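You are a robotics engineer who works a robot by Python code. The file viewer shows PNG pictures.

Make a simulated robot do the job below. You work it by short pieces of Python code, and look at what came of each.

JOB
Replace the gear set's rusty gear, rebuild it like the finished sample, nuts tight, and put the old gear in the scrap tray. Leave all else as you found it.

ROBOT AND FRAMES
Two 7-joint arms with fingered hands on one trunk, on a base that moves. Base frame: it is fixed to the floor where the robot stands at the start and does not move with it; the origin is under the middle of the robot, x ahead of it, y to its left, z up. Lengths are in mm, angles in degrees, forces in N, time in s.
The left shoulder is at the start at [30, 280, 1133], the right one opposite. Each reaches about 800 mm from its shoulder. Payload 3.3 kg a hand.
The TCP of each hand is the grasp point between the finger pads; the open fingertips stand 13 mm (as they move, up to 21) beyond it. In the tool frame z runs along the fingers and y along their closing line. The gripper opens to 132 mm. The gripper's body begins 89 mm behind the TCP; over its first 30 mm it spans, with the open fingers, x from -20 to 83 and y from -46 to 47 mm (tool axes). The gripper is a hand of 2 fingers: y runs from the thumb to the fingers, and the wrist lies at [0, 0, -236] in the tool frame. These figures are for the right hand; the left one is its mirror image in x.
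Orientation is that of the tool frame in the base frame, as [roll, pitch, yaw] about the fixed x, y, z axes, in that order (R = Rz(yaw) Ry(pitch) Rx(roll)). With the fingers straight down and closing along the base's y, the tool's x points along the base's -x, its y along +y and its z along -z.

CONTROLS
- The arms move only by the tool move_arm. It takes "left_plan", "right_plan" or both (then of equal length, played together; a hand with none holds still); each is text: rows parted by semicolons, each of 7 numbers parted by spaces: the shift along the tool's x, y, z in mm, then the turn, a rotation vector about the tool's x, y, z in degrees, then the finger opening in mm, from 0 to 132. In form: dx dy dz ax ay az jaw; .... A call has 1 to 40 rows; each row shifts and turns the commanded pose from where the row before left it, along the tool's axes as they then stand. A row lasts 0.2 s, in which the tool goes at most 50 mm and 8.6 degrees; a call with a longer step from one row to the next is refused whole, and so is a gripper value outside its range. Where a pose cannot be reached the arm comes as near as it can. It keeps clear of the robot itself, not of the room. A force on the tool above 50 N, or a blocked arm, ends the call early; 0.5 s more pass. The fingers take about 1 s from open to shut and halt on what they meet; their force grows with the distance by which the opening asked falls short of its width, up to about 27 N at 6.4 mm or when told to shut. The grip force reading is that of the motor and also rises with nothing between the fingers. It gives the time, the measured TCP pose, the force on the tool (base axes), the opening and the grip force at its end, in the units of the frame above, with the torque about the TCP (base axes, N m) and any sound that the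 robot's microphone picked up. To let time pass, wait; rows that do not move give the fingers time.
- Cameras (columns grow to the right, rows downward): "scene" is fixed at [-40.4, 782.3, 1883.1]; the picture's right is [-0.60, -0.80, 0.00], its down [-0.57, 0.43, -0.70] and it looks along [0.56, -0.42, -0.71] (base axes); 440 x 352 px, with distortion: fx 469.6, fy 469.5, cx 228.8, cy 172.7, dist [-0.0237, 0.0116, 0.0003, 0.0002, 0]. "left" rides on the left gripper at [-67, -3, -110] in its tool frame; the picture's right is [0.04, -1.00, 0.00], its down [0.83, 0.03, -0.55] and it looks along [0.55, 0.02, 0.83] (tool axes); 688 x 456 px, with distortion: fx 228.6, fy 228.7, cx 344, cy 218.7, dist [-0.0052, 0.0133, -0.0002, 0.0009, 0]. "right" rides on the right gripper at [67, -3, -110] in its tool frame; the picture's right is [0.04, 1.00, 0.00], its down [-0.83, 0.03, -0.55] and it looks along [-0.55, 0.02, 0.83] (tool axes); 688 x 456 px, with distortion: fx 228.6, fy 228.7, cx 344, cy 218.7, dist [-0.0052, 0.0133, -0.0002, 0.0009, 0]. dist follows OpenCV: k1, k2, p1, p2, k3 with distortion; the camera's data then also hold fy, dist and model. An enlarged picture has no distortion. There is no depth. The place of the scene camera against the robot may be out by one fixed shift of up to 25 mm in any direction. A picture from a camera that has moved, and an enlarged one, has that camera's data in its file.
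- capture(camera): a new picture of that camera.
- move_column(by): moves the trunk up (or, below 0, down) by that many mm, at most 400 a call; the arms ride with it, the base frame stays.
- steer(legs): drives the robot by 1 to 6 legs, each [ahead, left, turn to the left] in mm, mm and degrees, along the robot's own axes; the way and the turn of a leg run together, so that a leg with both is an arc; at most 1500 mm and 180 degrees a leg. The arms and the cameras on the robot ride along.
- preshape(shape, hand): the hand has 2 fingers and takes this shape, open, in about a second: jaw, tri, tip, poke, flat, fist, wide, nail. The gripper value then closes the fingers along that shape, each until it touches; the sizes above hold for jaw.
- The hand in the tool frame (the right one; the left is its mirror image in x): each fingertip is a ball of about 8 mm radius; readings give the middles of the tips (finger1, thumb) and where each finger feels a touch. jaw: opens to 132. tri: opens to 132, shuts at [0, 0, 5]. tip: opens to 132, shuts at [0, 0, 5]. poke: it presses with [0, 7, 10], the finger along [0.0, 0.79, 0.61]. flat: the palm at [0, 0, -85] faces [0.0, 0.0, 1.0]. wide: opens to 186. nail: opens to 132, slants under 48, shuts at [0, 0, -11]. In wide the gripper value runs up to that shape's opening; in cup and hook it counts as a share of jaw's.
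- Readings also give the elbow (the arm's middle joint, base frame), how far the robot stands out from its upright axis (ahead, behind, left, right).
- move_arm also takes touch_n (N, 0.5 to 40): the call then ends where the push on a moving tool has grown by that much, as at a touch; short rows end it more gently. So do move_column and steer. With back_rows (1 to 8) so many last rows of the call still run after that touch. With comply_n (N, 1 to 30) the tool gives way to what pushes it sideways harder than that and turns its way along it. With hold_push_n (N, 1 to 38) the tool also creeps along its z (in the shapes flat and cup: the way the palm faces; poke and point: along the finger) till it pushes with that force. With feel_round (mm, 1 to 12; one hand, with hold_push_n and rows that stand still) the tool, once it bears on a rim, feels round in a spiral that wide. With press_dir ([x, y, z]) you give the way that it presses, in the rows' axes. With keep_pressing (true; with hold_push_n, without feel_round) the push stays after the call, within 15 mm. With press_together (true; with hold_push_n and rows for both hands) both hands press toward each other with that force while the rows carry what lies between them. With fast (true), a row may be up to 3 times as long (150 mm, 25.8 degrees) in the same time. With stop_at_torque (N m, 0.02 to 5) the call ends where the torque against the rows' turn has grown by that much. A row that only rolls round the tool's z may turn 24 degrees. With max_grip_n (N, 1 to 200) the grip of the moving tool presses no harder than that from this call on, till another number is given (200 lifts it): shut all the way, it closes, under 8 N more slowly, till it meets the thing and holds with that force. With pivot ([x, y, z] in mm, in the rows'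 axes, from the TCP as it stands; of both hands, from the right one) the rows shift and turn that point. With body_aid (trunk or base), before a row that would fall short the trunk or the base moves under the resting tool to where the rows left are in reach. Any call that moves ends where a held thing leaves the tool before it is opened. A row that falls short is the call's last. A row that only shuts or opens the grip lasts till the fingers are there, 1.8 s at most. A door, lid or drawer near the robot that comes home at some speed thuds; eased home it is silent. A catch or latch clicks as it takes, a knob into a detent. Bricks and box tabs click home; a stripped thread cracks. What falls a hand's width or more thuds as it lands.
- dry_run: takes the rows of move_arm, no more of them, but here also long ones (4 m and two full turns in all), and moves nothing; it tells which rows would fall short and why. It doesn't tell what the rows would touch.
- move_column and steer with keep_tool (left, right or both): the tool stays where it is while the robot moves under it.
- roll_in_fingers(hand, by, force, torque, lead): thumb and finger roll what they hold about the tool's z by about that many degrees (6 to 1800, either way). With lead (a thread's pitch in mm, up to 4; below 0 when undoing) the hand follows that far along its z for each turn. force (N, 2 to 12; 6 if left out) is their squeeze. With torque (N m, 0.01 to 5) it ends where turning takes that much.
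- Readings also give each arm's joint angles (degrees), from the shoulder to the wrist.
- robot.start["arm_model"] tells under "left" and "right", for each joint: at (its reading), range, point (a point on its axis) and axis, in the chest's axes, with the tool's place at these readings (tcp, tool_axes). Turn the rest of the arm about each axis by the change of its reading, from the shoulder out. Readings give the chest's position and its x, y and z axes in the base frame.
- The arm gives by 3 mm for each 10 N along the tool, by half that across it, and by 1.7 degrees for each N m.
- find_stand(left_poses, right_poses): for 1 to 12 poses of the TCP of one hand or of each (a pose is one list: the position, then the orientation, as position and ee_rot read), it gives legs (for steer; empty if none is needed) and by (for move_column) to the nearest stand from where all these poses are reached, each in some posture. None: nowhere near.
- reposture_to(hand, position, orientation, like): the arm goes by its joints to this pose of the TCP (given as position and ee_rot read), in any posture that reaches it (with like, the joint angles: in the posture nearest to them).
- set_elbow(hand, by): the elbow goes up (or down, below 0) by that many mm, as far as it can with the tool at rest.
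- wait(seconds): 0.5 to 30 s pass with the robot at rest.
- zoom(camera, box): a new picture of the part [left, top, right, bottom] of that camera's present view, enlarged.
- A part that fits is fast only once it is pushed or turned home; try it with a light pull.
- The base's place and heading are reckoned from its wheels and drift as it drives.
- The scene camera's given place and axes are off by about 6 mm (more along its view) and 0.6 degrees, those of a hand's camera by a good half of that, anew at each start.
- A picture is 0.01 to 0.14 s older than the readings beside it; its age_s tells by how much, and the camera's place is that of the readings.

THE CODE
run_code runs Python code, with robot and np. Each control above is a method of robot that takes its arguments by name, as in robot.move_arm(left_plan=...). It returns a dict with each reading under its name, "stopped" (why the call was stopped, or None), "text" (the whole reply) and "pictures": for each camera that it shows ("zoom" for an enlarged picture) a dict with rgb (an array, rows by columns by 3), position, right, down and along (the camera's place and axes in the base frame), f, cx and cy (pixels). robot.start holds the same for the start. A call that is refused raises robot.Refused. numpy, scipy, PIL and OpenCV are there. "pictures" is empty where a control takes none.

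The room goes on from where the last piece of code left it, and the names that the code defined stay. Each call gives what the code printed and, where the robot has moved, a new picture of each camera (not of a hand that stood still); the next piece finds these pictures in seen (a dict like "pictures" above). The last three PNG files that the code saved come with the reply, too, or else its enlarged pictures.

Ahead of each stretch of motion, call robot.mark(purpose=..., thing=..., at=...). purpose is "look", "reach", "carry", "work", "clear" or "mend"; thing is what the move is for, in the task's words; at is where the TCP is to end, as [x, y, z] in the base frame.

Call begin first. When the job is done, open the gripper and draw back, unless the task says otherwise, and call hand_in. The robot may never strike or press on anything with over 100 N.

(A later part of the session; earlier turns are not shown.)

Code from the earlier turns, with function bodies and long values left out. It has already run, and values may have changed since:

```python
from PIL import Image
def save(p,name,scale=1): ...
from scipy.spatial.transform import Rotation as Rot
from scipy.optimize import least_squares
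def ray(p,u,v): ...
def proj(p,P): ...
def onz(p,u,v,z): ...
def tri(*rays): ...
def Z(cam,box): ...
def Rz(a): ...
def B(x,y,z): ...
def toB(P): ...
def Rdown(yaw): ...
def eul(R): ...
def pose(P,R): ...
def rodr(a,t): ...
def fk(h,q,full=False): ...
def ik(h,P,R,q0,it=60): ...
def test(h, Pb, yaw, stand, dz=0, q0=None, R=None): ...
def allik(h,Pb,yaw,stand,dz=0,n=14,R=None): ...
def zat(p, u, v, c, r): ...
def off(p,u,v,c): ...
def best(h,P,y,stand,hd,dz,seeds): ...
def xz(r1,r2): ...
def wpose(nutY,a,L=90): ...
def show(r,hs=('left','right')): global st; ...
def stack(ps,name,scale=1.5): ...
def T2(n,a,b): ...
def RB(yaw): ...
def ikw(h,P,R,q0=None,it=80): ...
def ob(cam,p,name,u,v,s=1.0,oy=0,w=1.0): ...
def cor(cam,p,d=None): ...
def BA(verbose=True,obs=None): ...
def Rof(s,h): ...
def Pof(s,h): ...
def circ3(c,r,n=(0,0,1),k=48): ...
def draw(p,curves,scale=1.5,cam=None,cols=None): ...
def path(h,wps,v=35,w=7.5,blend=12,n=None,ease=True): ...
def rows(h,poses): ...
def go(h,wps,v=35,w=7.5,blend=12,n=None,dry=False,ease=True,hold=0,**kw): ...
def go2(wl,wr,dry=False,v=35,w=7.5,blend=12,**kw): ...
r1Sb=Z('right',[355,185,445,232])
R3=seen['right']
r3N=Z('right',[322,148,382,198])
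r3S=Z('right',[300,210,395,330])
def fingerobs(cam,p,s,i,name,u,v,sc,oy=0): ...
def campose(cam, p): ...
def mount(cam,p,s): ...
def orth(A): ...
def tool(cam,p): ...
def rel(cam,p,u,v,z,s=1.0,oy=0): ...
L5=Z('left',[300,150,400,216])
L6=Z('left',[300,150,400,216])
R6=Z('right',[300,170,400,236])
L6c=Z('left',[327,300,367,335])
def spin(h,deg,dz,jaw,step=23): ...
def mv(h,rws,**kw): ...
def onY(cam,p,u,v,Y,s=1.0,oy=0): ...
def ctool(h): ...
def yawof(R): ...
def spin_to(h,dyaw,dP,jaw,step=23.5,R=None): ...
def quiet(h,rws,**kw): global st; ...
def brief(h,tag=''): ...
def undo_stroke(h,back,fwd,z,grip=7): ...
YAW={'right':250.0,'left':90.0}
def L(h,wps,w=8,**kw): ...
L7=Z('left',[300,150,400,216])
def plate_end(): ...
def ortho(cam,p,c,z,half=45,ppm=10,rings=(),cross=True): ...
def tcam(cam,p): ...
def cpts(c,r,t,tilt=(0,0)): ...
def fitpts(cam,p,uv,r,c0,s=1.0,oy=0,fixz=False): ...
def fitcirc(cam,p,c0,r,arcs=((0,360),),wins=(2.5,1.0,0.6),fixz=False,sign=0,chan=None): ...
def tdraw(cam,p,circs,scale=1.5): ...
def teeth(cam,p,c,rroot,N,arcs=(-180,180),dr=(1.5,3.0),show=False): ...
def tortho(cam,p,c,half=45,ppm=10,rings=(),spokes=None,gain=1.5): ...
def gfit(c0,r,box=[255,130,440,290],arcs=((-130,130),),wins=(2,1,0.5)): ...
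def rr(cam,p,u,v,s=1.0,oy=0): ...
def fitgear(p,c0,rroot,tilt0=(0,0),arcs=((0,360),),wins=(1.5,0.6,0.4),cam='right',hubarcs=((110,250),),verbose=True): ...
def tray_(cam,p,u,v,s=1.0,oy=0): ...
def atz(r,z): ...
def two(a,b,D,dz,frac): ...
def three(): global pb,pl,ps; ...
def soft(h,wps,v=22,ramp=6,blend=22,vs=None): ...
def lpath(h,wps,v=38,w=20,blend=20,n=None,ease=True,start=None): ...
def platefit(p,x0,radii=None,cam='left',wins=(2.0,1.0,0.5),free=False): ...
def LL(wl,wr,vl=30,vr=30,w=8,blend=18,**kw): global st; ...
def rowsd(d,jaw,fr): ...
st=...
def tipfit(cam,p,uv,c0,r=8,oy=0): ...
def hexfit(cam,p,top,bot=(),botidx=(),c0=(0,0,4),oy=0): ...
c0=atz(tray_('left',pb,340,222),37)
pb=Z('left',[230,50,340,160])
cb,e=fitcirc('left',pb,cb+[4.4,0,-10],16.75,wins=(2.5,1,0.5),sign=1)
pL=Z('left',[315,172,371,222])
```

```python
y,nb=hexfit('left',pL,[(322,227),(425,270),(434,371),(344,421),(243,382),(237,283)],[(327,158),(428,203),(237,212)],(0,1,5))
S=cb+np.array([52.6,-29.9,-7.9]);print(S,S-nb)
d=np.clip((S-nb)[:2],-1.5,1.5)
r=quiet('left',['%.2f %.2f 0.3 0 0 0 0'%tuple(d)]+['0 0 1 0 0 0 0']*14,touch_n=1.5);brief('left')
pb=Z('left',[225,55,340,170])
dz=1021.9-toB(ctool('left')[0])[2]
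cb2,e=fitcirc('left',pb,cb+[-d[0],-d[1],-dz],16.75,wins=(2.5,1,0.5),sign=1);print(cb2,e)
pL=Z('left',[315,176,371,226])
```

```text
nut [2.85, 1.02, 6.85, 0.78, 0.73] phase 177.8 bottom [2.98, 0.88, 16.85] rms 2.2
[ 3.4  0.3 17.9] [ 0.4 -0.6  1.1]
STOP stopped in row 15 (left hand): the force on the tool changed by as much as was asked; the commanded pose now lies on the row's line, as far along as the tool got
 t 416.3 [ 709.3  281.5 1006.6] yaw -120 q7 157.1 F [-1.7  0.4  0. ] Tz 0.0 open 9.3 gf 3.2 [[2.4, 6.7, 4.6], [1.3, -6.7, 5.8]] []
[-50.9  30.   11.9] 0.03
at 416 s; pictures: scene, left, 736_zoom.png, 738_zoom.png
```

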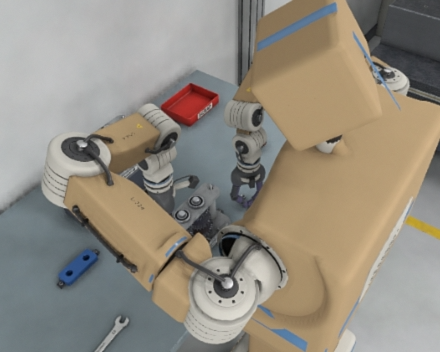

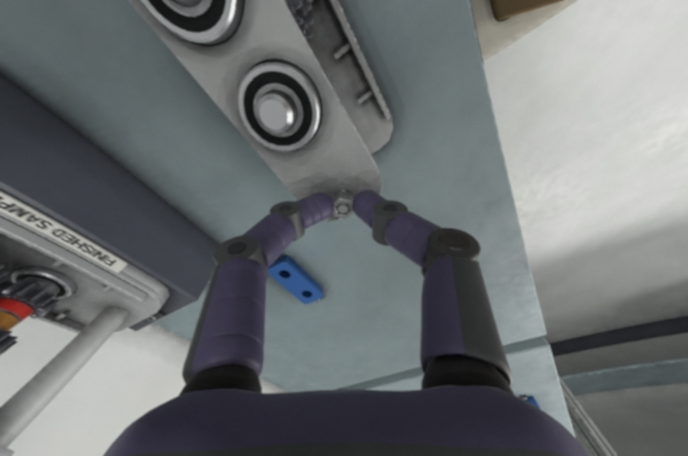

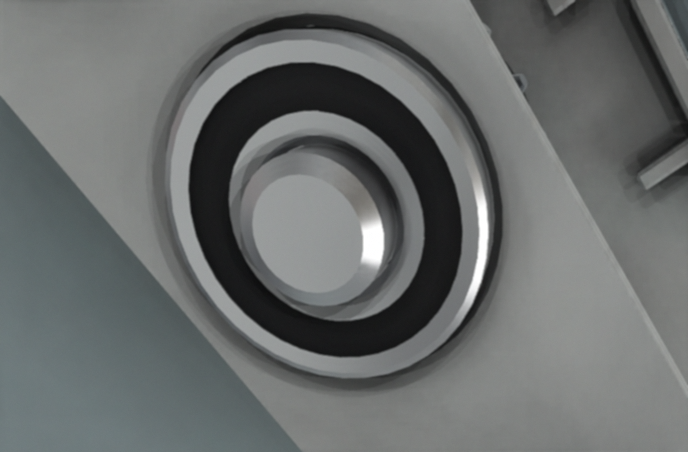

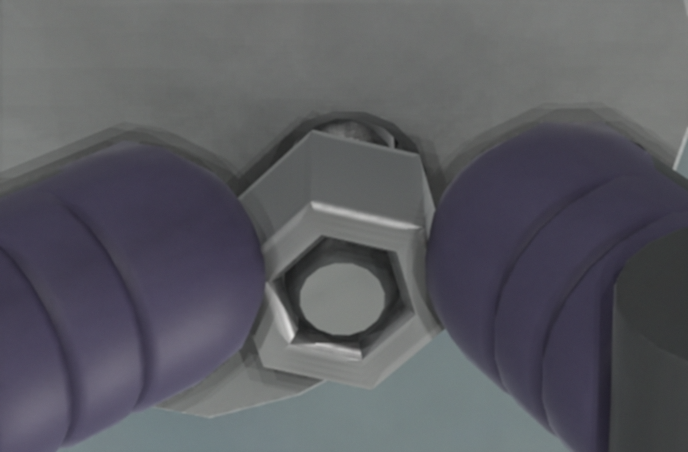

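```python
y,nb=hexfit('left',pL,[(311,204),(418,227),(441,329),(372,388),(263,366)],[(313,129),(420,153)],(0,1),c0=(1.7,0,3)) if False else (None,None)
cn,e=fitpts('left',pL,[(311,204),(418,227),(441,329),(372,388),(263,366)],7.5,[1.7,0,3]);print(cn,e)
print('stud top',atz(tray_('left',pL,342,299),4.0))
robot.mark(purpose='work',thing='left nut',at=B(710,282.5,1005).tolist())
r=quiet('left',['1.2 0 0 0 0 8 0']+['0 0 0.05 0 0 23.5 0']*13,hold_push_n=2,max_grip_n=6,stop_at_torque=0.08);P,R=brief('left');YAW['left']=240-313.5
print(r['text'][:1500])
pL=Z('left',[315,176,371,226])
```

```text
[4.1 0.8 7.8] [-0.1  0.1 -0.1  0.1 -0. ]
stud top [1.8 0.4 4. ]
 t 419.6 [ 711.5  281.3 1006.5] yaw -74 q7 -139.8 F [0.4 2.1 1.8] Tz 0.04 open 10.9 gf 5.8 [[0.0, 6.9, 4.4], [-0.3, -6.2, 3.4]] []
clock: 419.6
left_position: [591.7, 484.0, 1005.0]
left_ee_rot: [179.6, -0.4, 124.1]
left_force: [-0.2, 2.1, 1.8]
left_wrist_torque: [0.02, 0.0, 0.04]
left_opening: 10.9
left_gripper_force: 5.8
left_shape: tip
left_fingertips: [[0.3, 12.9, 4.6], [0.3, -11.3, 3.9]]
left_touch: [[0.0, 6.9, 4.4], [-0.3, -6.2, 3.4]]
left_joint angles: [127.6, -13.6, -140.4, 104.0, -26.4, 23.3, -139.8]
left_elbow: [470.9, 579.6, 1459.8]
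right_position: [624.6, 210.0, 874.8]
right_ee_rot: [-179.8, 0.0, -22.1]
right_force: [-0.5, -0.5, 1.8]
right_wrist_torque: [0.01, -0.01, -0.01]
right_opening: 0.0
right_gripper_force: 6.7
right_shape: tip
right_fingertips: [[-0.2, 6.3, 5.3], [0.8, -5.1, 4.6]]
right_joint angles: [91.0, 22.0, -126.9, 116.0, -55.9, -15.0, -50.5]
right_elbow: [686.2, 56.8, 1294.4]
left joints allow a turn about the tool's z of: [0.0, -330.0]
trunk travel left (down, up): [-590.0, 171.0]
robot x, y, heading: [288.1, 315.8, 17.9]
stands out: [397.0, 310.0, 342.0, 437.0]
chest position: [293.7, 316.8, 1308.3]
chest axes: [[0.9514, 0.3079, -0.0094], [-0.3079, 0.9514, 0.0007], [0.0092, 0.0023, 1.0]]
at 420 s; pictures: scene, left, 742_zoom.png
```

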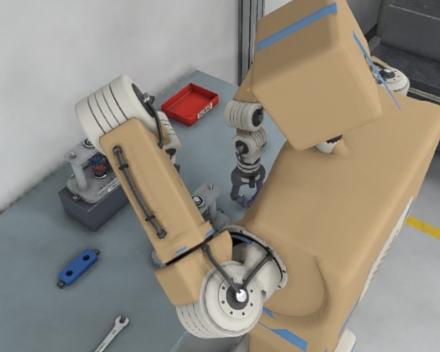

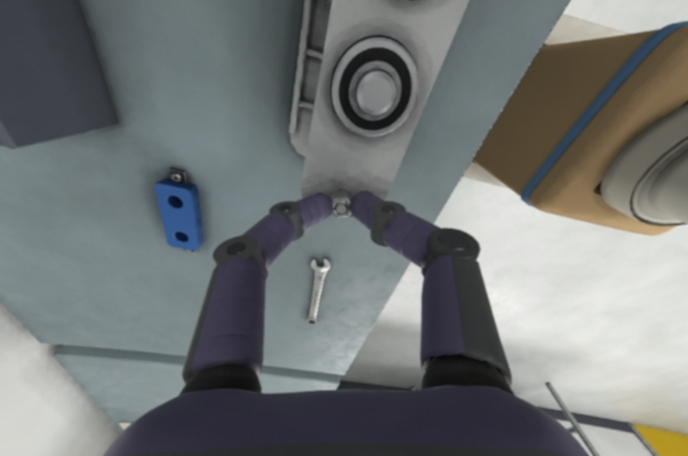

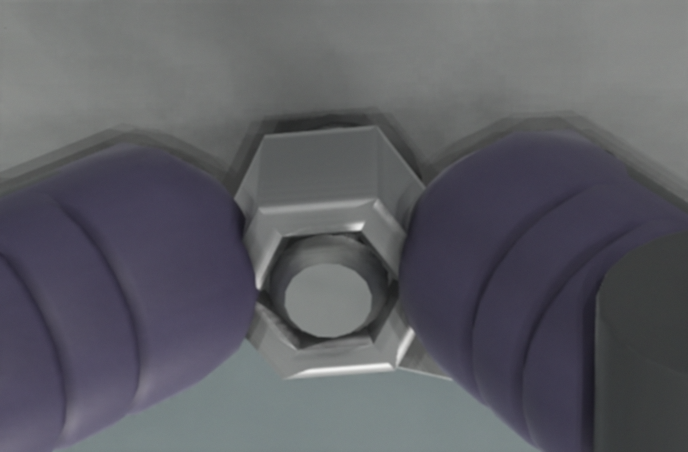

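```python
def roll(deg,d=(0,0,0),jaw=0,step=23.6):
    """turn about the tool's z by deg while shifting by d (given in the first row's axes)"""
    n=int(np.ceil(abs(deg)/step));out=[];R=np.eye(3)
    for i in range(n):
        e=R.T@np.array(d,float)/n;out.append('%.2f %.2f %.2f 0 0 %.2f %.1f'%(*e,deg/n,jaw));R=R@Rz(deg/n)
    return out
def nutpic(h):
    return Z(h,[315,176,371,226] if h=='left' else [319,180,375,230])
def do_stroke(h,back,fwd,d=(0,0,0),feed=0.0,grip=6,tq=0.07,**kw):
    r=quiet(h,['0 0 0 0 0 0 21']+roll(-back,d,21));brief(h,' wound')
    if r['stopped']: return False
    r=quiet(h,['0 0 0 0 0 0 0']+roll(fwd,(0,0,feed),0),max_grip_n=grip,stop_at_torque=tq,**kw);brief(h,' turned')
    return not r['stopped']
s=atz(tray_('left',pL,328,301),3);print(s)
ok=do_stroke('left',300,300,d=(0,0.4,1.2),feed=0.6)
p1=nutpic('left')
if ok: ok=do_stroke('left',300,300,d=(0,0,0),feed=0.4)
p2=nutpic('left');stack([p1,p2],'a.png',1.0)
```

```text
[1.3 1.3 3. ]
 wound t 423.5 [ 711.3  282.3 1004.6] yaw -133 q7 144.4 F [-0.   0.9  0. ] Tz 0.02 open 21.4 gf 0.0 None []
 turned t 427.4 [ 711.9  282.5 1002.7] yaw -74 q7 -145.9 F [ 1.1 -0.8  1. ] Tz 0.0 open 9.7 gf 5.9 [[-1.3, 8.3, 7.1], [1.2, -6.6, 3.7]] []
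 wound t 431.3 [ 710.7  281.1 1001.3] yaw -133 q7 144.4 F [-0.6 -0.   1.4] Tz -0.03 open 21.0 gf 0.0 [[-4.0, 16.1, 14.7], None] []
 turned t 435.0 [ 712.8  282.8 1002.4] yaw -73 q7 -147.0 F [2.  2.9 0. ] Tz -0.01 open 10.1 gf 6.4 [[-1.6, 7.0, 7.6], [1.0, -7.6, 4.9]] []
at 435 s; pictures: scene, a.png
```

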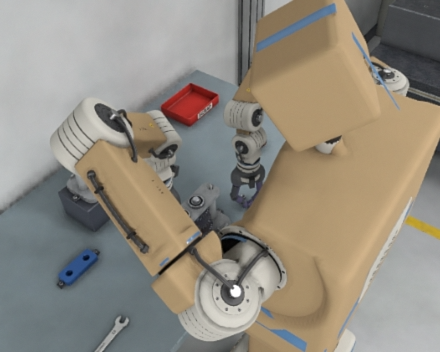

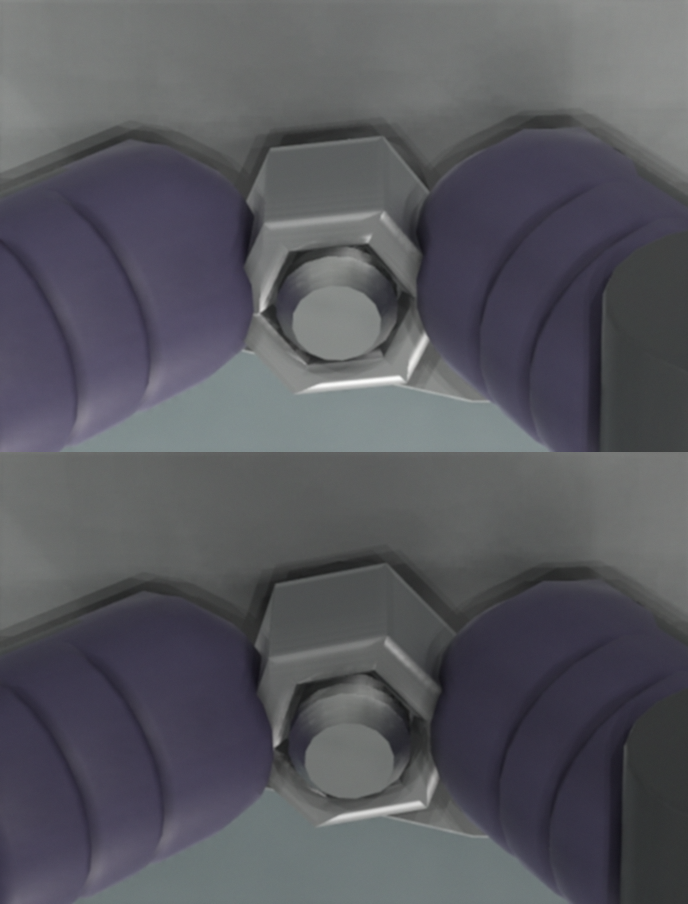

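```python
ok=do_stroke('left',305,300,d=(0,0,-0.7),feed=0.6,grip=7)
p1=nutpic('left')
stack([p2,p1],'a.png',1.0)
```

```text
wound t 439.0 [ 710.5  282.7 1002.6] yaw -128 q7 149.3 F [ 0.6 -0.6 -0.1] Tz -0.02 open 21.4 gf 0.0 None []
 turned t 442.9 [ 710.3  281.8 1002.2] yaw -68 q7 -142.1 F [ 1.5 -2.  -0.3] Tz 0.03 open 11.1 gf 7.5 [[-1.3, 7.0, 4.0], [1.3, -5.6, 3.8]] []
at 443 s; pictures: scene, left, a.png
```

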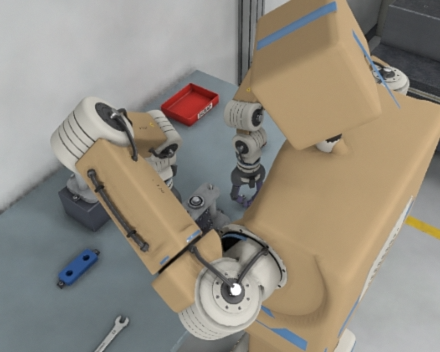

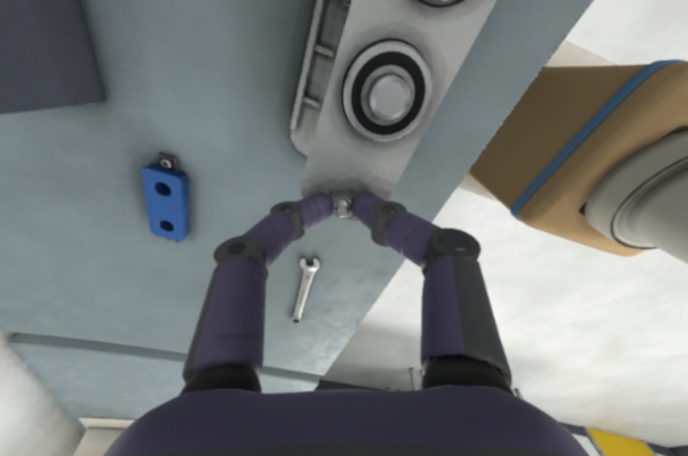

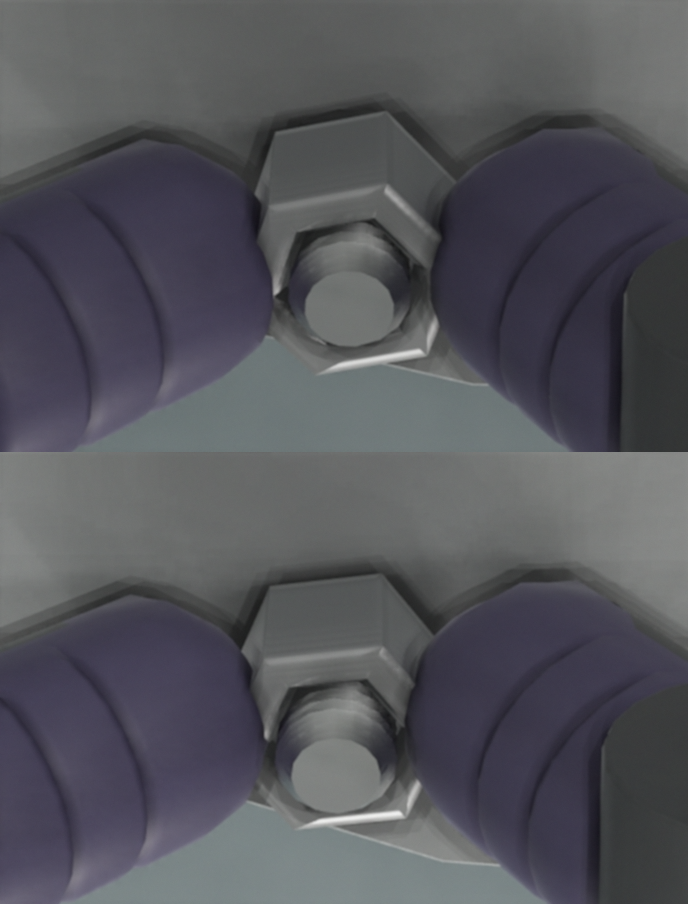

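```python
r=quiet('left',['0 0 0 0 0 0 21']+roll(-305,(0.3,0.4,-0.3),21));brief('left',' wound')
p0=nutpic('left')
r=quiet('left',['0 0 0 0 0 0 0']+roll(300,(0,0,0.5),0,step=20),max_grip_n=11,stop_at_torque=0.06);brief('left',' turned')
p2=nutpic('left');stack([p0,p2],'a.png',1.0)
```

```text
wound t 446.8 [ 711.5  282.1 1001.5] yaw -123 q7 154.0 F [0.1 0.2 1.4] Tz 0.03 open 22.6 gf 0.1 [[-2.8, 17.3, 13.5], None] []
STOP stopped in row 16 (left hand): the torque grew by the amount asked; the commanded pose is now the measured one
 turned t 451.4 [ 711.1  282.8 1001.5] yaw -63 q7 -136.2 F [ 1.8 -0.6  0.5] Tz 0.1 open 9.1 gf 10.6 [[-0.9, 7.8, 6.4], [0.8, -7.1, 5.5]] []
at 451 s; pictures: scene, left, a.png
```

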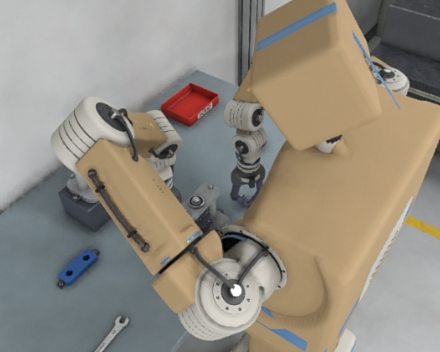

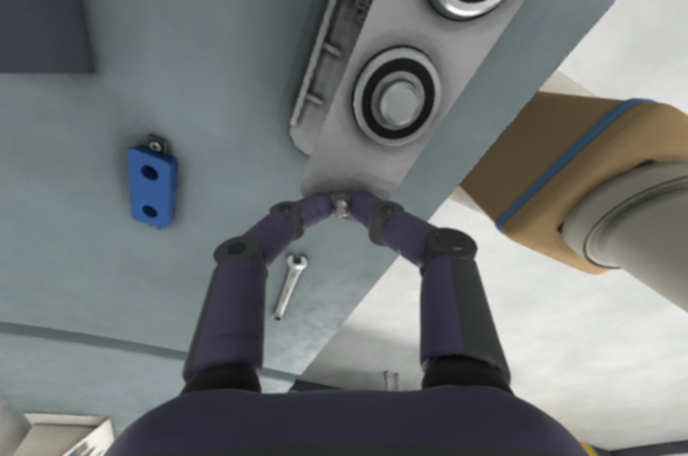

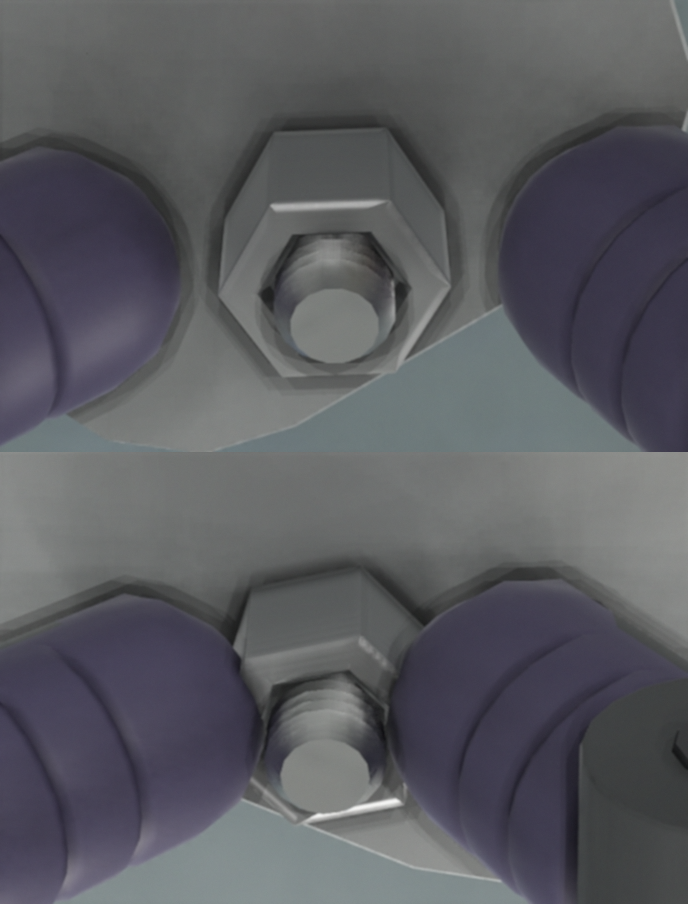

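```python
def edge_ang(h,p,a,b,z,oy=0):
    A=atz(tray_(h,p,*a,1,oy),z);Bq=atz(tray_(h,p,*b,1,oy),z);return np.degrees(np.arctan2(*(Bq-A)[1::-1]))
print(edge_ang('left',p0,(275,131),(387,128),14.5),edge_ang('left',p2,(248,592),(361,568),14.5,452))
def tq(h,n=6):
    r=quiet(h,['0 0 0 0 0 0 0']*n);P,R=ctool(h);print('   yaw %.1f'%yawof(R),'T',r[h+'_wrist_torque'],'F',r[h+'_force'],'open',r[h+'_opening'],'gf',r[h+'_gripper_force'],r.get(h+'_touch'),[ (k,r[k]) for k in r if 'sound' in k]);return r
r=quiet('left',['0 0 0.3 0 0 0 0','0 0 0 0 0 4 0','0 0 0 0 0 4 0','0 0 0 0 0 4 0'],max_grip_n=16);P,R=brief('left');print(yawof(R))
p3=nutpic('left');stack([p2,p3],'a.png',1.0)
```

```text
-89.37604859794719 -100.90284806112734
 t 452.6 [ 711.   282.2 1001.6] yaw -75 q7 -147.5 F [ 0.4 -0.8 -0.1] Tz 0.13 open 9.4 gf 15.7 [[-1.1, 8.2, 5.2], [1.2, -7.4, 7.1]] []
-74.61967166273737
at 453 s; pictures: scene, left, a.png
```

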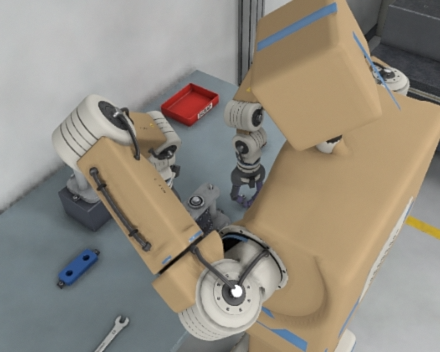

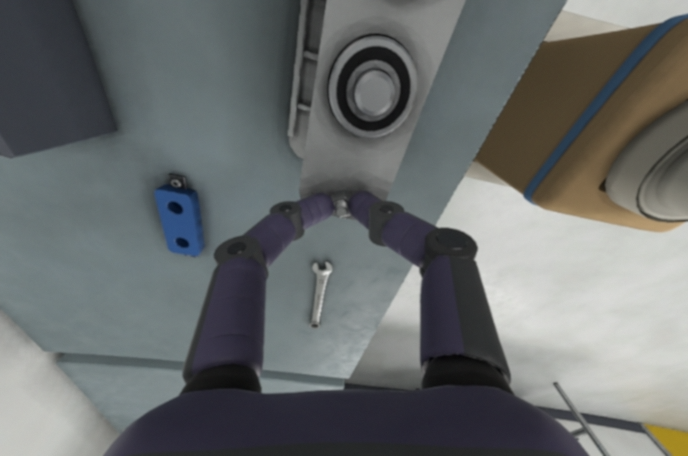

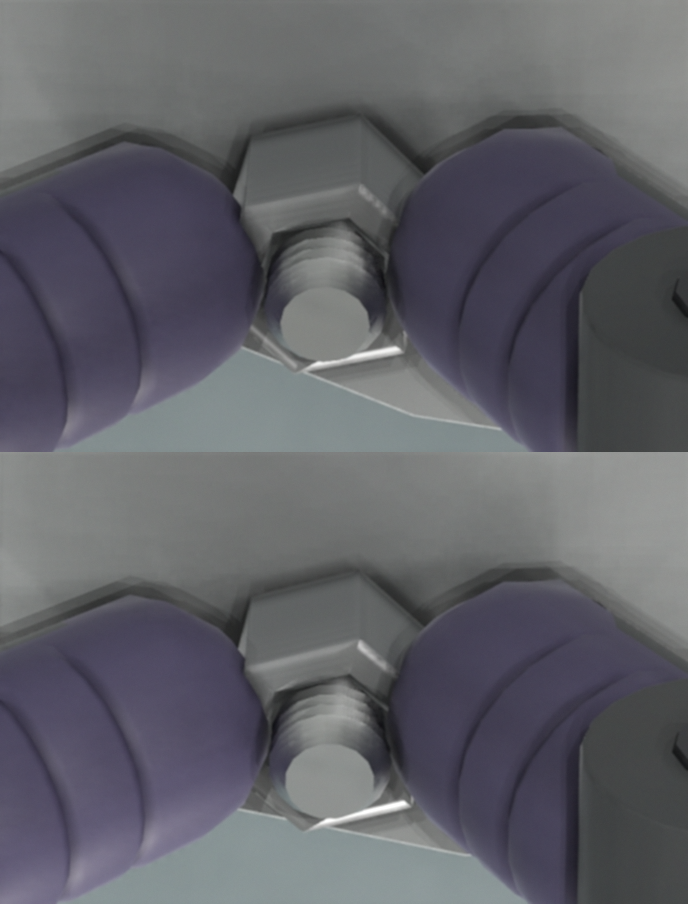

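```python
print(edge_ang('left',p3,(249,598),(359,571),14.5,452))
r=quiet('left',['0 0 0 0 0 0 21']+roll(-134,(0,0,-0.2),21));brief('left',' wound')
p0=nutpic('left')
r=quiet('left',['0 0 0 0 0 0 0','0 0 0.3 0 0 0 0']+['0 0 0 0 0 6 0']*5,max_grip_n=19,hold_push_n=2);P,R=brief('left');print(yawof(R))
p4=nutpic('left');stack([p0,p4],'a.png',1.0)
```

```text
-102.88536344354723
 wound t 455.2 [ 710.7  282.3 1001.5] yaw 60 q7 -21.7 F [ 0.1  0.1 -0.3] Tz -0.01 open 22.6 gf 0.1 [[5.6, 17.1, 14.5], None] []
 t 457.8 [ 706.7  280.9 1000. ] yaw 29 q7 -50.7 F [-7.4 -4.2  1.1] Tz 0.03 open 12.0 gf 18.9 [[-1.6, 6.5, 3.8], [-3.3, -5.4, 2.5]] []
29.02020793847242
at 458 s; pictures: scene, left, a.png
```

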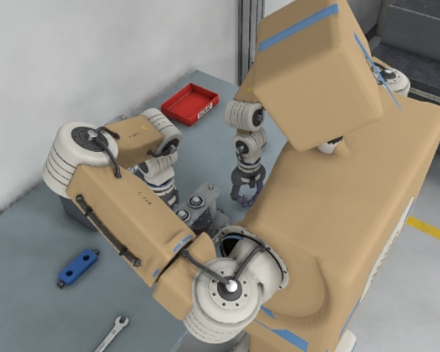

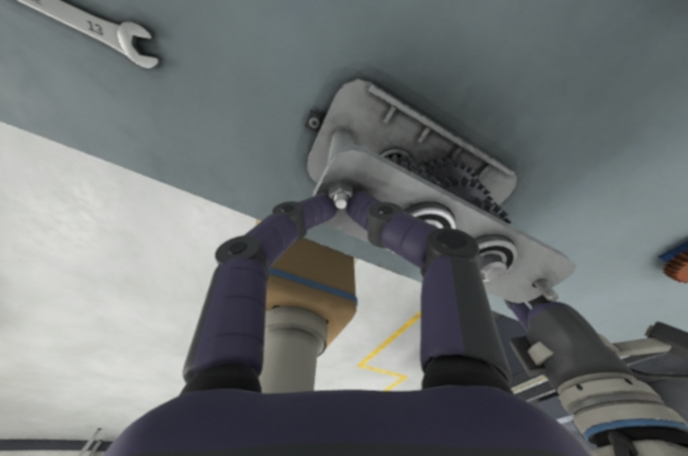

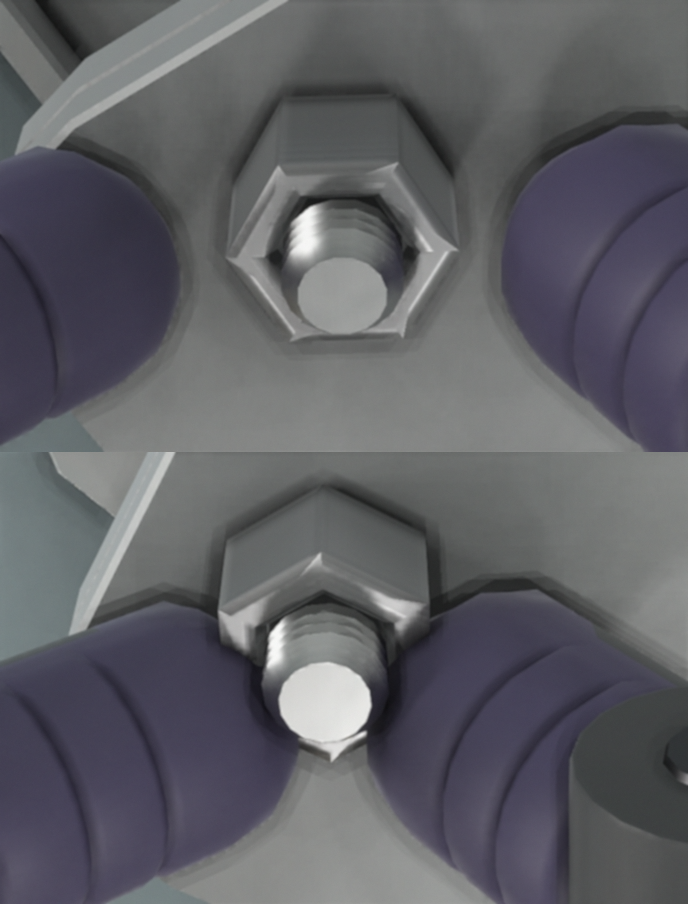

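```python
r=quiet('left',['0 0 0 0 0 0 21']);brief('left')
y,nb=hexfit('left',p0,[(281,167),(398,163),(459,250),(405,338),(292,341),(227,258)],[(283,97),(394,94)],(0,1),c0=(-1,0,4))
o,d=tray_('left',p0,342,296);t_=(y[0]-o[0])/d[0];print('stud top',o+d*t_, 'protrusion',y[2]-(o+d*t_)[2])
for k,v in list(globals().items()):
    if isinstance(v,dict) and 'rgb' in v: print(k,np.round(toB(v['position'])).tolist(),round(v['f']))
p5=nutpic('left')
```

```text
t 459.2 [ 707.6  280.1 1001.3] yaw 29 q7 -50.6 F [-0.1  0.8  0.5] Tz 0.01 open 18.8 gf 0.1 [[-0.9, 10.4, 9.0], None] []
   nut [-0.96, 0.21, 5.04, -0.45, 0.18] phase 150.1 bottom [-0.92, 0.29, 15.04] rms 0.7
stud top [-1.   0.3 -0.1] protrusion 5.185934294759168
z1 [198.0, 758.0, 1883.0] 2827
z2 [198.0, 758.0, 1883.0] 2818
z3 [198.0, 758.0, 1883.0] 2566
sA [198.0, 758.0, 1883.0] 2827
sG [198.0, 758.0, 1883.0] 2569
rG [208.0, -54.0, 1096.0] 1486
rA [208.0, -54.0, 1096.0] 671
sW [198.0, 758.0, 1883.0] 1396
sB [198.0, 758.0, 1883.0] 1494
S0 [198.0, 758.0, 1883.0] 470
R0 [208.0, -54.0, 1096.0] 229
L0 [356.0, 164.0, 1255.0] 229
q [63.0, -26.0, -110.0] 1881
rB [208.0, -54.0, 1096.0] 1038
lT [356.0, 164.0, 1255.0] 518
rT [208.0, -54.0, 1096.0] 787
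p [713.0, -29.0, 985.0] 1881
R1 [550.0, 116.0, 1266.0] 229
L1 [621.0, 367.0, 1423.0] 229
S1 [198.0, 758.0, 1883.0] 470
r1W [550.0, 116.0, 1266.0] 1394
l1W [621.0, 367.0, 1423.0] 1440
r1S [550.0, 116.0, 1266.0] 926
r1P [550.0, 116.0, 1266.0] 1036
r1G [550.0, 116.0, 1266.0] 1034
l1S [621.0, 367.0, 1423.0] 1060
L2 [687.0, 634.0, 1100.0] 229
l2a [687.0, 634.0, 1100.0] 1296
l2b [687.0, 634.0, 1100.0] 1292
r2 [551.0, 116.0, 1266.0] 650
l2f1 [687.0, 634.0, 1100.0] 1723
l2f2 [687.0, 634.0, 1100.0] 1725
pc [711.0, 259.0, 1141.0] 3038
l3 [686.0, 633.0, 990.0] 795
r3 [551.0, 116.0, 1266.0] 1155
l4 [685.0, 634.0, 978.0] 1148
r4 [711.0, 42.0, 1112.0] 1567
rN [551.0, 116.0, 1266.0] 2952
r1N [551.0, 116.0, 1266.0] 2952
r1Sb [551.0, 116.0, 1266.0] 1748
R3 [716.0, 46.0, 1150.0] 229
r3N [716.0, 46.0, 1150.0] 2066
r3S [716.0, 46.0, 1150.0] 861
r3f [716.0, 46.0, 1150.0] 925
ra [713.0, -11.0, 1160.0] 2876
rb [741.0, 167.0, 1115.0] 1567
L5 [715.0, 351.0, 1156.0] 1565
L5b [715.0, 351.0, 1156.0] 795
L6 [716.0, 352.0, 1155.0] 1565
L6b [716.0, 352.0, 1155.0] 795
R6b [712.0, 40.0, 1125.0] 766
R6 [714.0, 40.0, 1118.0] 1567
L6c [716.0, 351.0, 1155.0] 2952
la [596.0, 414.0, 985.0] 1567
rc [741.0, 167.0, 1115.0] 2793
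rn [726.0, 3.0, 985.0] 1567
L7 [716.0, 350.0, 1156.0] 1565
R7 [712.0, -10.0, 1160.0] 2870
l1 [769.0, 247.0, 1113.0] 1567
l2 [678.0, 225.0, 1115.0] 1567
r1 [713.0, -12.0, 1160.0] 2876
ln [597.0, 414.0, 986.0] 1567
L8 [709.0, 265.0, 1142.0] 470
R8 [713.0, -11.0, 1160.0] 667
L9 [714.0, 261.0, 1097.0] 608
R9 [713.0, -11.0, 1160.0] 1215
PLATE_L [714.0, 261.0, 1097.0] 229
PLATE_Lz [714.0, 261.0, 1097.0] 608
La [713.0, 260.0, 1110.0] 608
Ra [713.0, -11.0, 1160.0] 626
PLATE_UP_L [712.0, 260.0, 1129.0] 608
PLATE_UP_Lfull [712.0, 260.0, 1129.0] 229
PLATE_UP_R [713.0, -11.0, 1160.0] 626
pa [714.0, -13.0, 1158.0] 626
pa2 [712.0, 260.0, 1129.0] 1749
pb [673.0, 224.0, 1116.0] 901
pb2 [713.0, 261.0, 1129.0] 1749
R10 [714.0, 155.0, 1148.0] 517
L10 [800.0, 491.0, 1160.0] 941
R10b [714.0, 155.0, 1148.0] 1149
R10c [714.0, 155.0, 1148.0] 832
gL_seat [701.0, 156.0, 1076.0] 861
gL_seat_full [701.0, 156.0, 1076.0] 229
gL_up [698.0, 158.0, 1128.0] 861
gL_upL [801.0, 491.0, 1160.0] 941
gL_up_full [698.0, 158.0, 1128.0] 229
gR_seat [713.0, 98.0, 1077.0] 738
gR_up [714.0, 101.0, 1130.0] 738
gR_upL [800.0, 491.0, 1160.0] 1036
p2 [739.0, 221.0, 1111.0] 2069
sp_seat [712.0, 99.0, 1066.0] 1034
sp_up [713.0, 100.0, 1132.0] 1034
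sp_upL [802.0, 491.0, 1160.0] 1036
ru_seat [712.0, 98.0, 1046.0] 646
ru_seatL [801.0, 491.0, 1160.0] 1148
ru_up [707.0, 102.0, 1127.0] 646
ru_upL [802.0, 491.0, 1160.0] 1593
p1 [732.0, 217.0, 1112.0] 2069
p3 [726.0, 217.0, 1112.0] 2069
ru_up_full [707.0, 102.0, 1127.0] 229
lH [802.0, 491.0, 1160.0] 2812
ph [713.0, 261.0, 1133.0] 2628
NG [761.0, -279.0, 1004.0] 670
pf [708.0, 101.0, 1132.0] 229
pL [727.0, 215.0, 1116.0] 2069
ps [702.0, 154.0, 1131.0] 2248
pl [702.0, 154.0, 1131.0] 2793
full [700.0, 157.0, 1077.0] 432
pl_ [712.0, 260.0, 1102.0] 608
pz [800.0, 490.0, 1159.0] 345
pr [714.0, -13.0, 1158.0] 876
phR [713.0, -13.0, 1158.0] 1641
pR [711.0, -28.0, 985.0] 1879
pF [711.0, -28.0, 985.0] 3441
p0 [747.0, 338.0, 1112.0] 2069
p4 [767.0, 310.0, 1110.0] 2069
at 459 s; pictures: scene, left, 781_zoom.png
```

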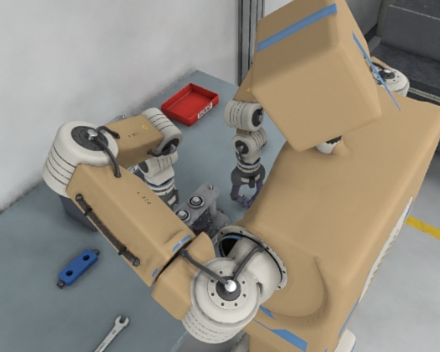

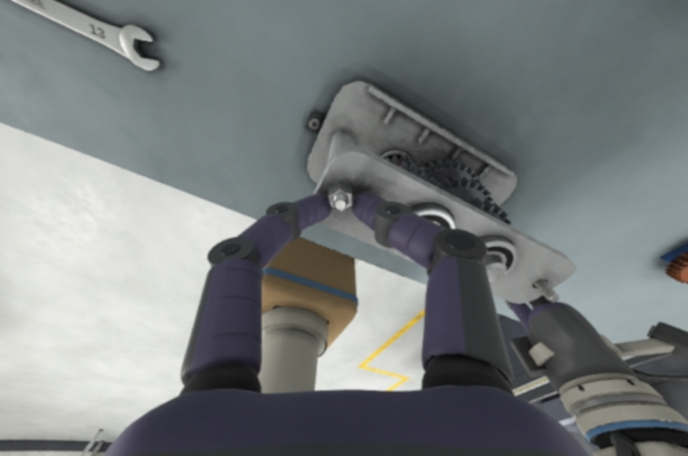

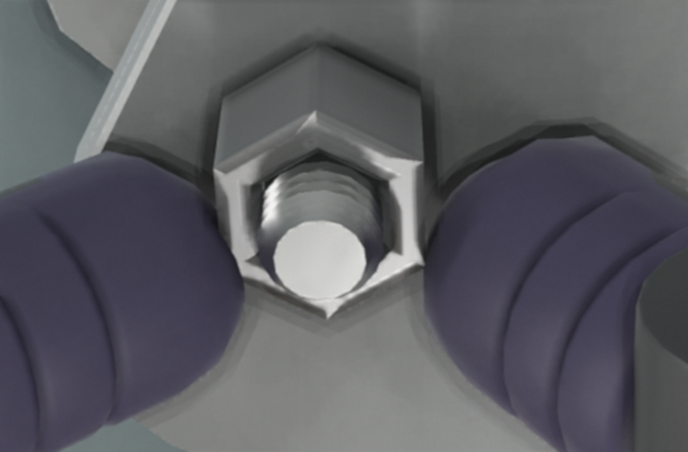

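```python
stack([L5,L6c,R3 and r3N],'a.png',1.0);stack([L6,R6,L7],'b.png',1.0)
Image.fromarray(np.vstack([r3S['rgb'],r1Sb['rgb']])).save('c.png')
```

```text
at 459 s; pictures: a.png, b.png, c.png
```

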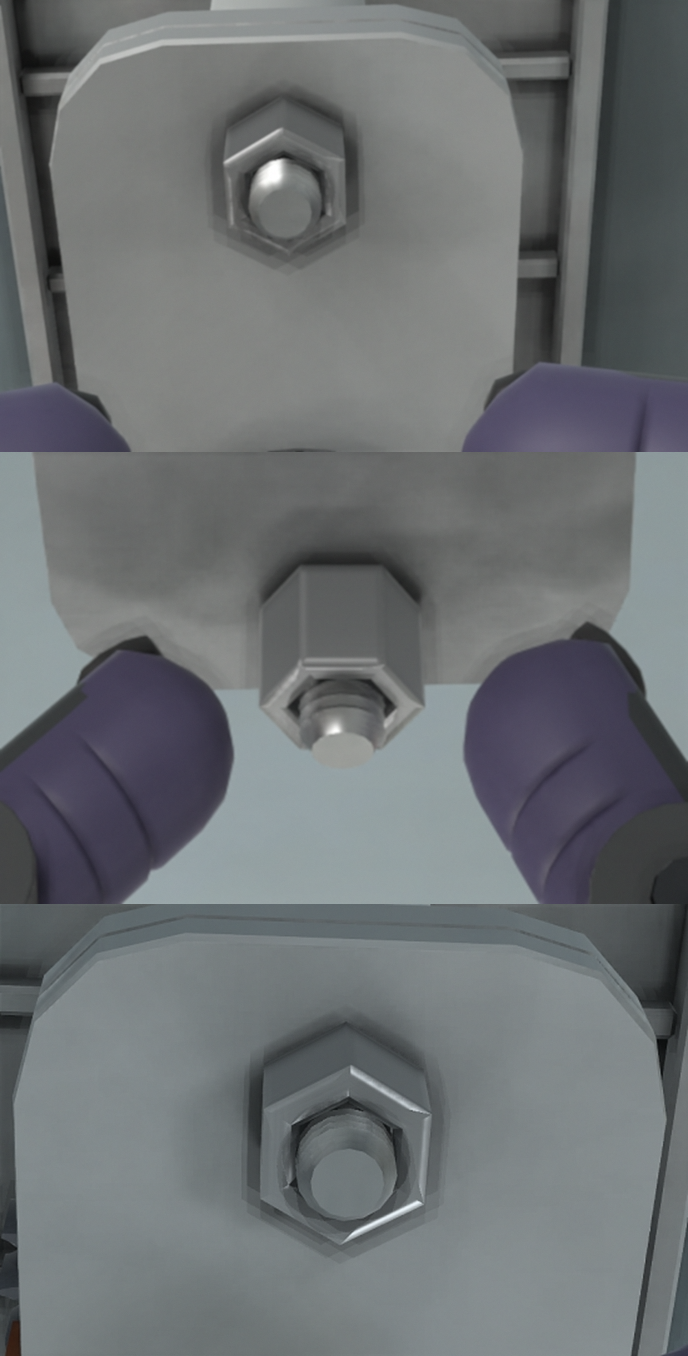

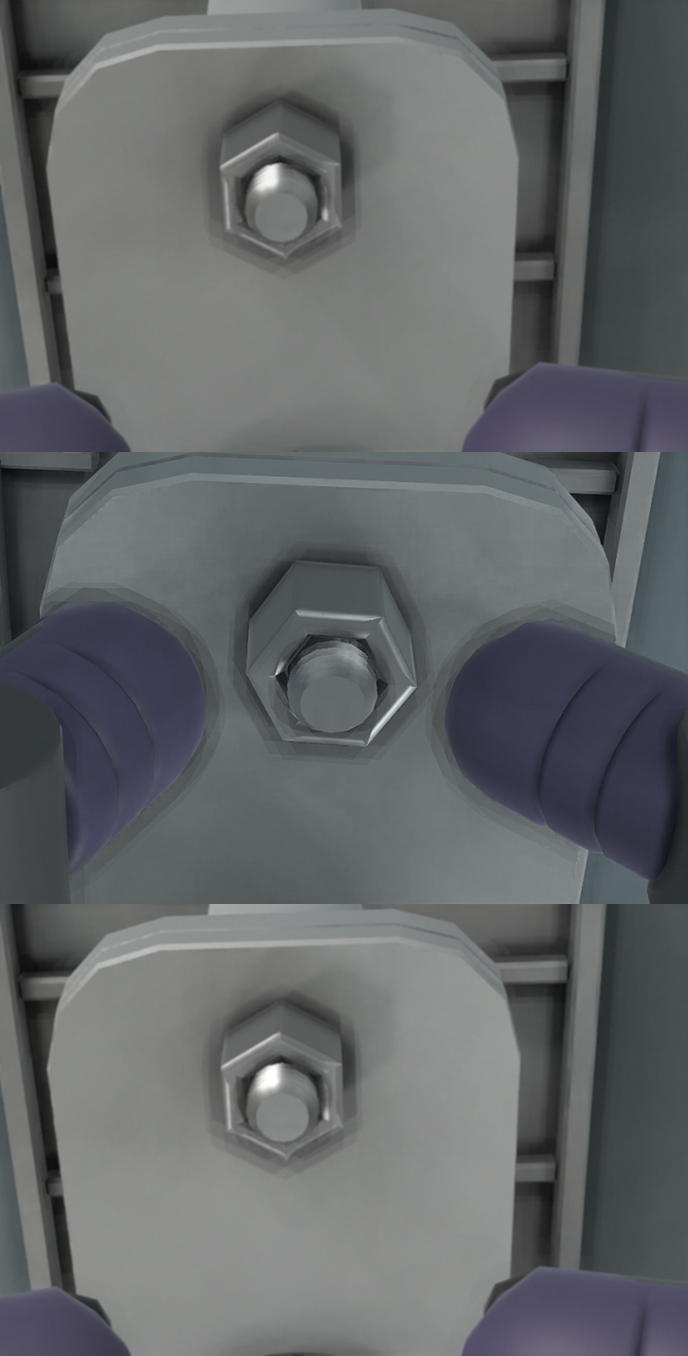

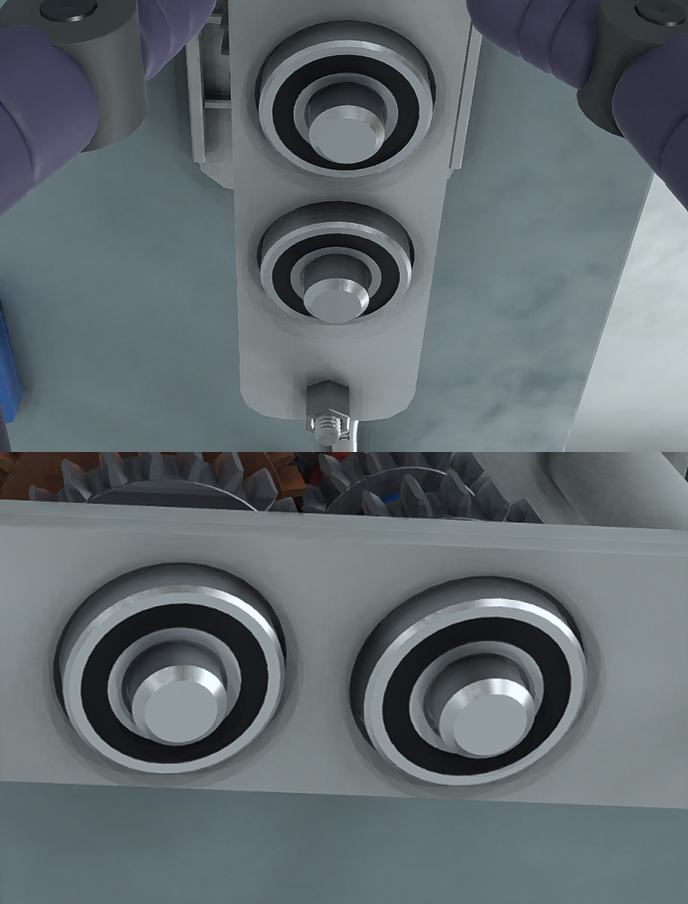

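```python
def prot(h,p,top,bot,idx,stud,c0,oy=0):
    y,nb=hexfit(h,p,top,bot,idx,c0=c0,oy=oy)
    o,d=tray_(h,p,*stud,1,oy);t_=(y[0]-o[0])/d[0];print('   protrusion %.2f'%(y[2]-(o+d*t_)[2]));return y
prot('left',L5,[(282,127),(344,159),(346,222),(290,253),(228,226),(223,162)],[(283,96),(342,125),(227,128)],(0,1,5),(285,211),(0,0,48))
prot('right',r3N,[(350,1066),(431,1113),(423,1201),(342,1244),(262,1198),(263,1110)],[(346,1022),(426,1068),(264,1066)],(0,1,5),(347,1184),(0,0,42),904)
y=prot('left',p5,[(316,110),(422,160),(424,264),(328,319),(226,272),(213,169)],[(317,43),(420,91),(222,98)],(0,1,5),(319,261),(-3,1,5))
```

```text
nut [1.77, 1.62, 48.76, 0.02, 0.56] phase -180.0 bottom [1.87, 1.61, 58.76] rms 0.8
   protrusion 4.88
   nut [4.04, 3.8, 42.67, -0.95, -0.51] phase -1.2 bottom [3.95, 3.97, 52.66] rms 1.0
   protrusion 5.32
   nut [-4.4, 1.46, 3.85, 0.16, 0.23] phase -180.3 bottom [-4.36, 1.43, 13.85] rms 0.9
   protrusion 5.47
at 459 s; pictures: none, as the robot has not moved
```

```python
r=quiet('left',['-1 0.8 -0.6 0 0 0 22']+roll(-30,(-3.8,0.3,0),22,step=10));brief('left')
p0=nutpic('left')
```

```text
t 460.4 [ 715.2  284.9 1001.8] yaw 59 q7 -23.5 F [-0.7 -0.2  0.3] Tz 0.02 open 20.5 gf 0.0 [[-0.4, 8.3, 4.5], None] []
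at 460 s; pictures: scene, left, 785_zoom.png
```

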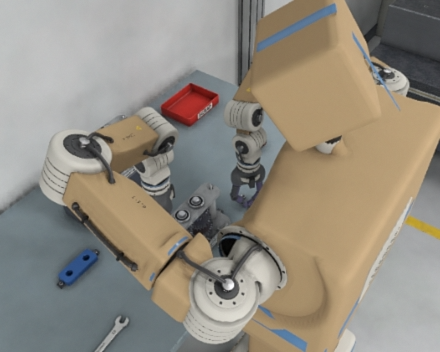

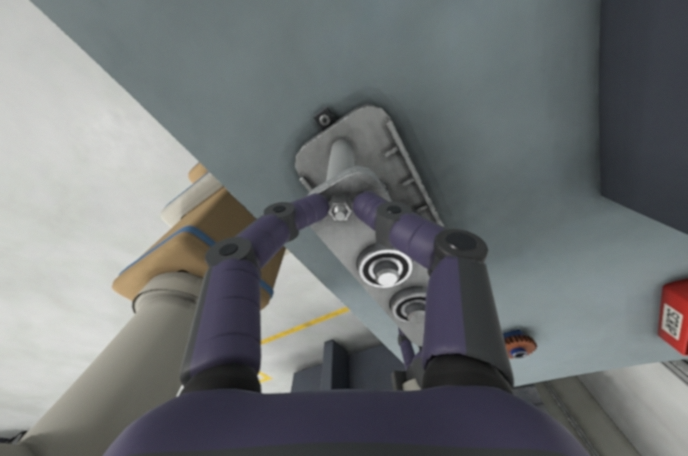

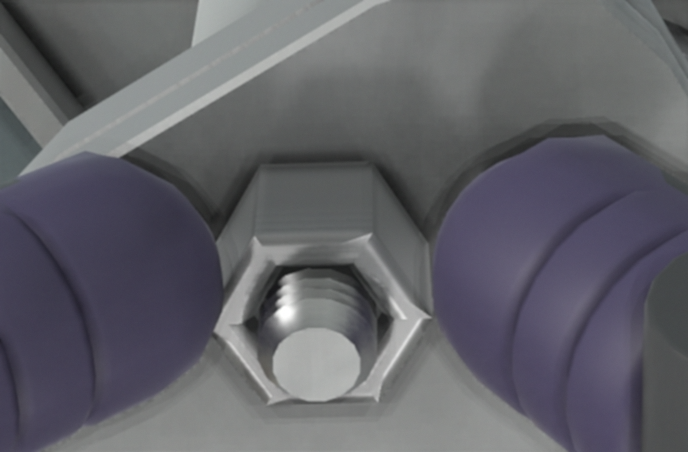

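```python
y=prot('left',p0,[(255,238),(372,234),(432,318),(380,402),(269,404),(211,322)],[(261,164),(371,161)],(0,1),(317,364),(3,1,5))
d=np.array([y[0]-(0.3+(y[2]-4.4)*0.0)-0.2,y[1]-0.3])
r=quiet('left',['%.2f %.2f 0 0 0 0 21'%tuple(d),'0 0 0 0 0 0 21']);brief('left')
p0=nutpic('left')
```

```text
nut [4.33, 2.03, 5.48, 0.19, -0.22] phase 150.0 bottom [4.29, 2.0, 15.48] rms 1.6
   protrusion 5.22
 t 460.9 [ 709.9  284.  1001.3] yaw 59 q7 -22.7 F [-1.2  0.2 -1. ] Tz 0.03 open 19.9 gf 0.0 None []
at 461 s; pictures: scene, left, 789_zoom.png
```

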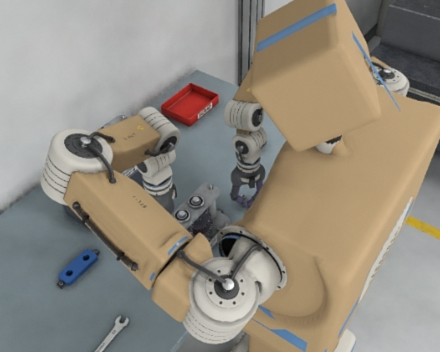

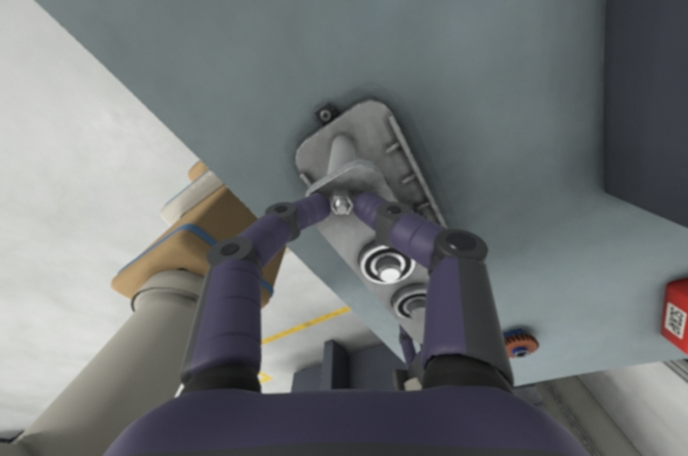

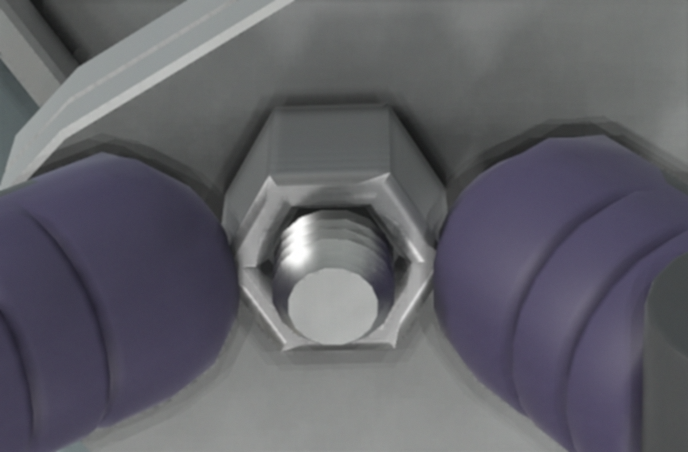

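```python
r=quiet('left',['-1.1 0.1 0.7 0 0 0 20','0 0 0 0 0 0 0']+['0 0 0 0 0 5 0']*3,max_grip_n=17);P,R=brief('left');print(yawof(R))
p4=nutpic('left')
r=quiet('left',['0 0 0 0 0 5 0']*2);P,R=brief('left');print(yawof(R))
p5=nutpic('left');stack([p4,p5],'a.png',1.0)
```

```text
t 462.3 [ 711.   283.9 1001.5] yaw 44 q7 -36.9 F [ 0.1 -2.4  1. ] Tz 0.11 open 13.8 gf 17.0 [[-1.0, 7.4, 4.7], [2.0, -8.3, 5.4]] []
44.30426442741159
 t 463.0 [ 712.6  284.7 1001. ] yaw 34 q7 -46.8 F [1.9 2.3 2.8] Tz 0.08 open 13.4 gf 17.0 [[1.4, 7.3, 3.2], [3.0, -8.7, 4.6]] []
34.430642287712764
at 463 s; pictures: scene, left, a.png
```

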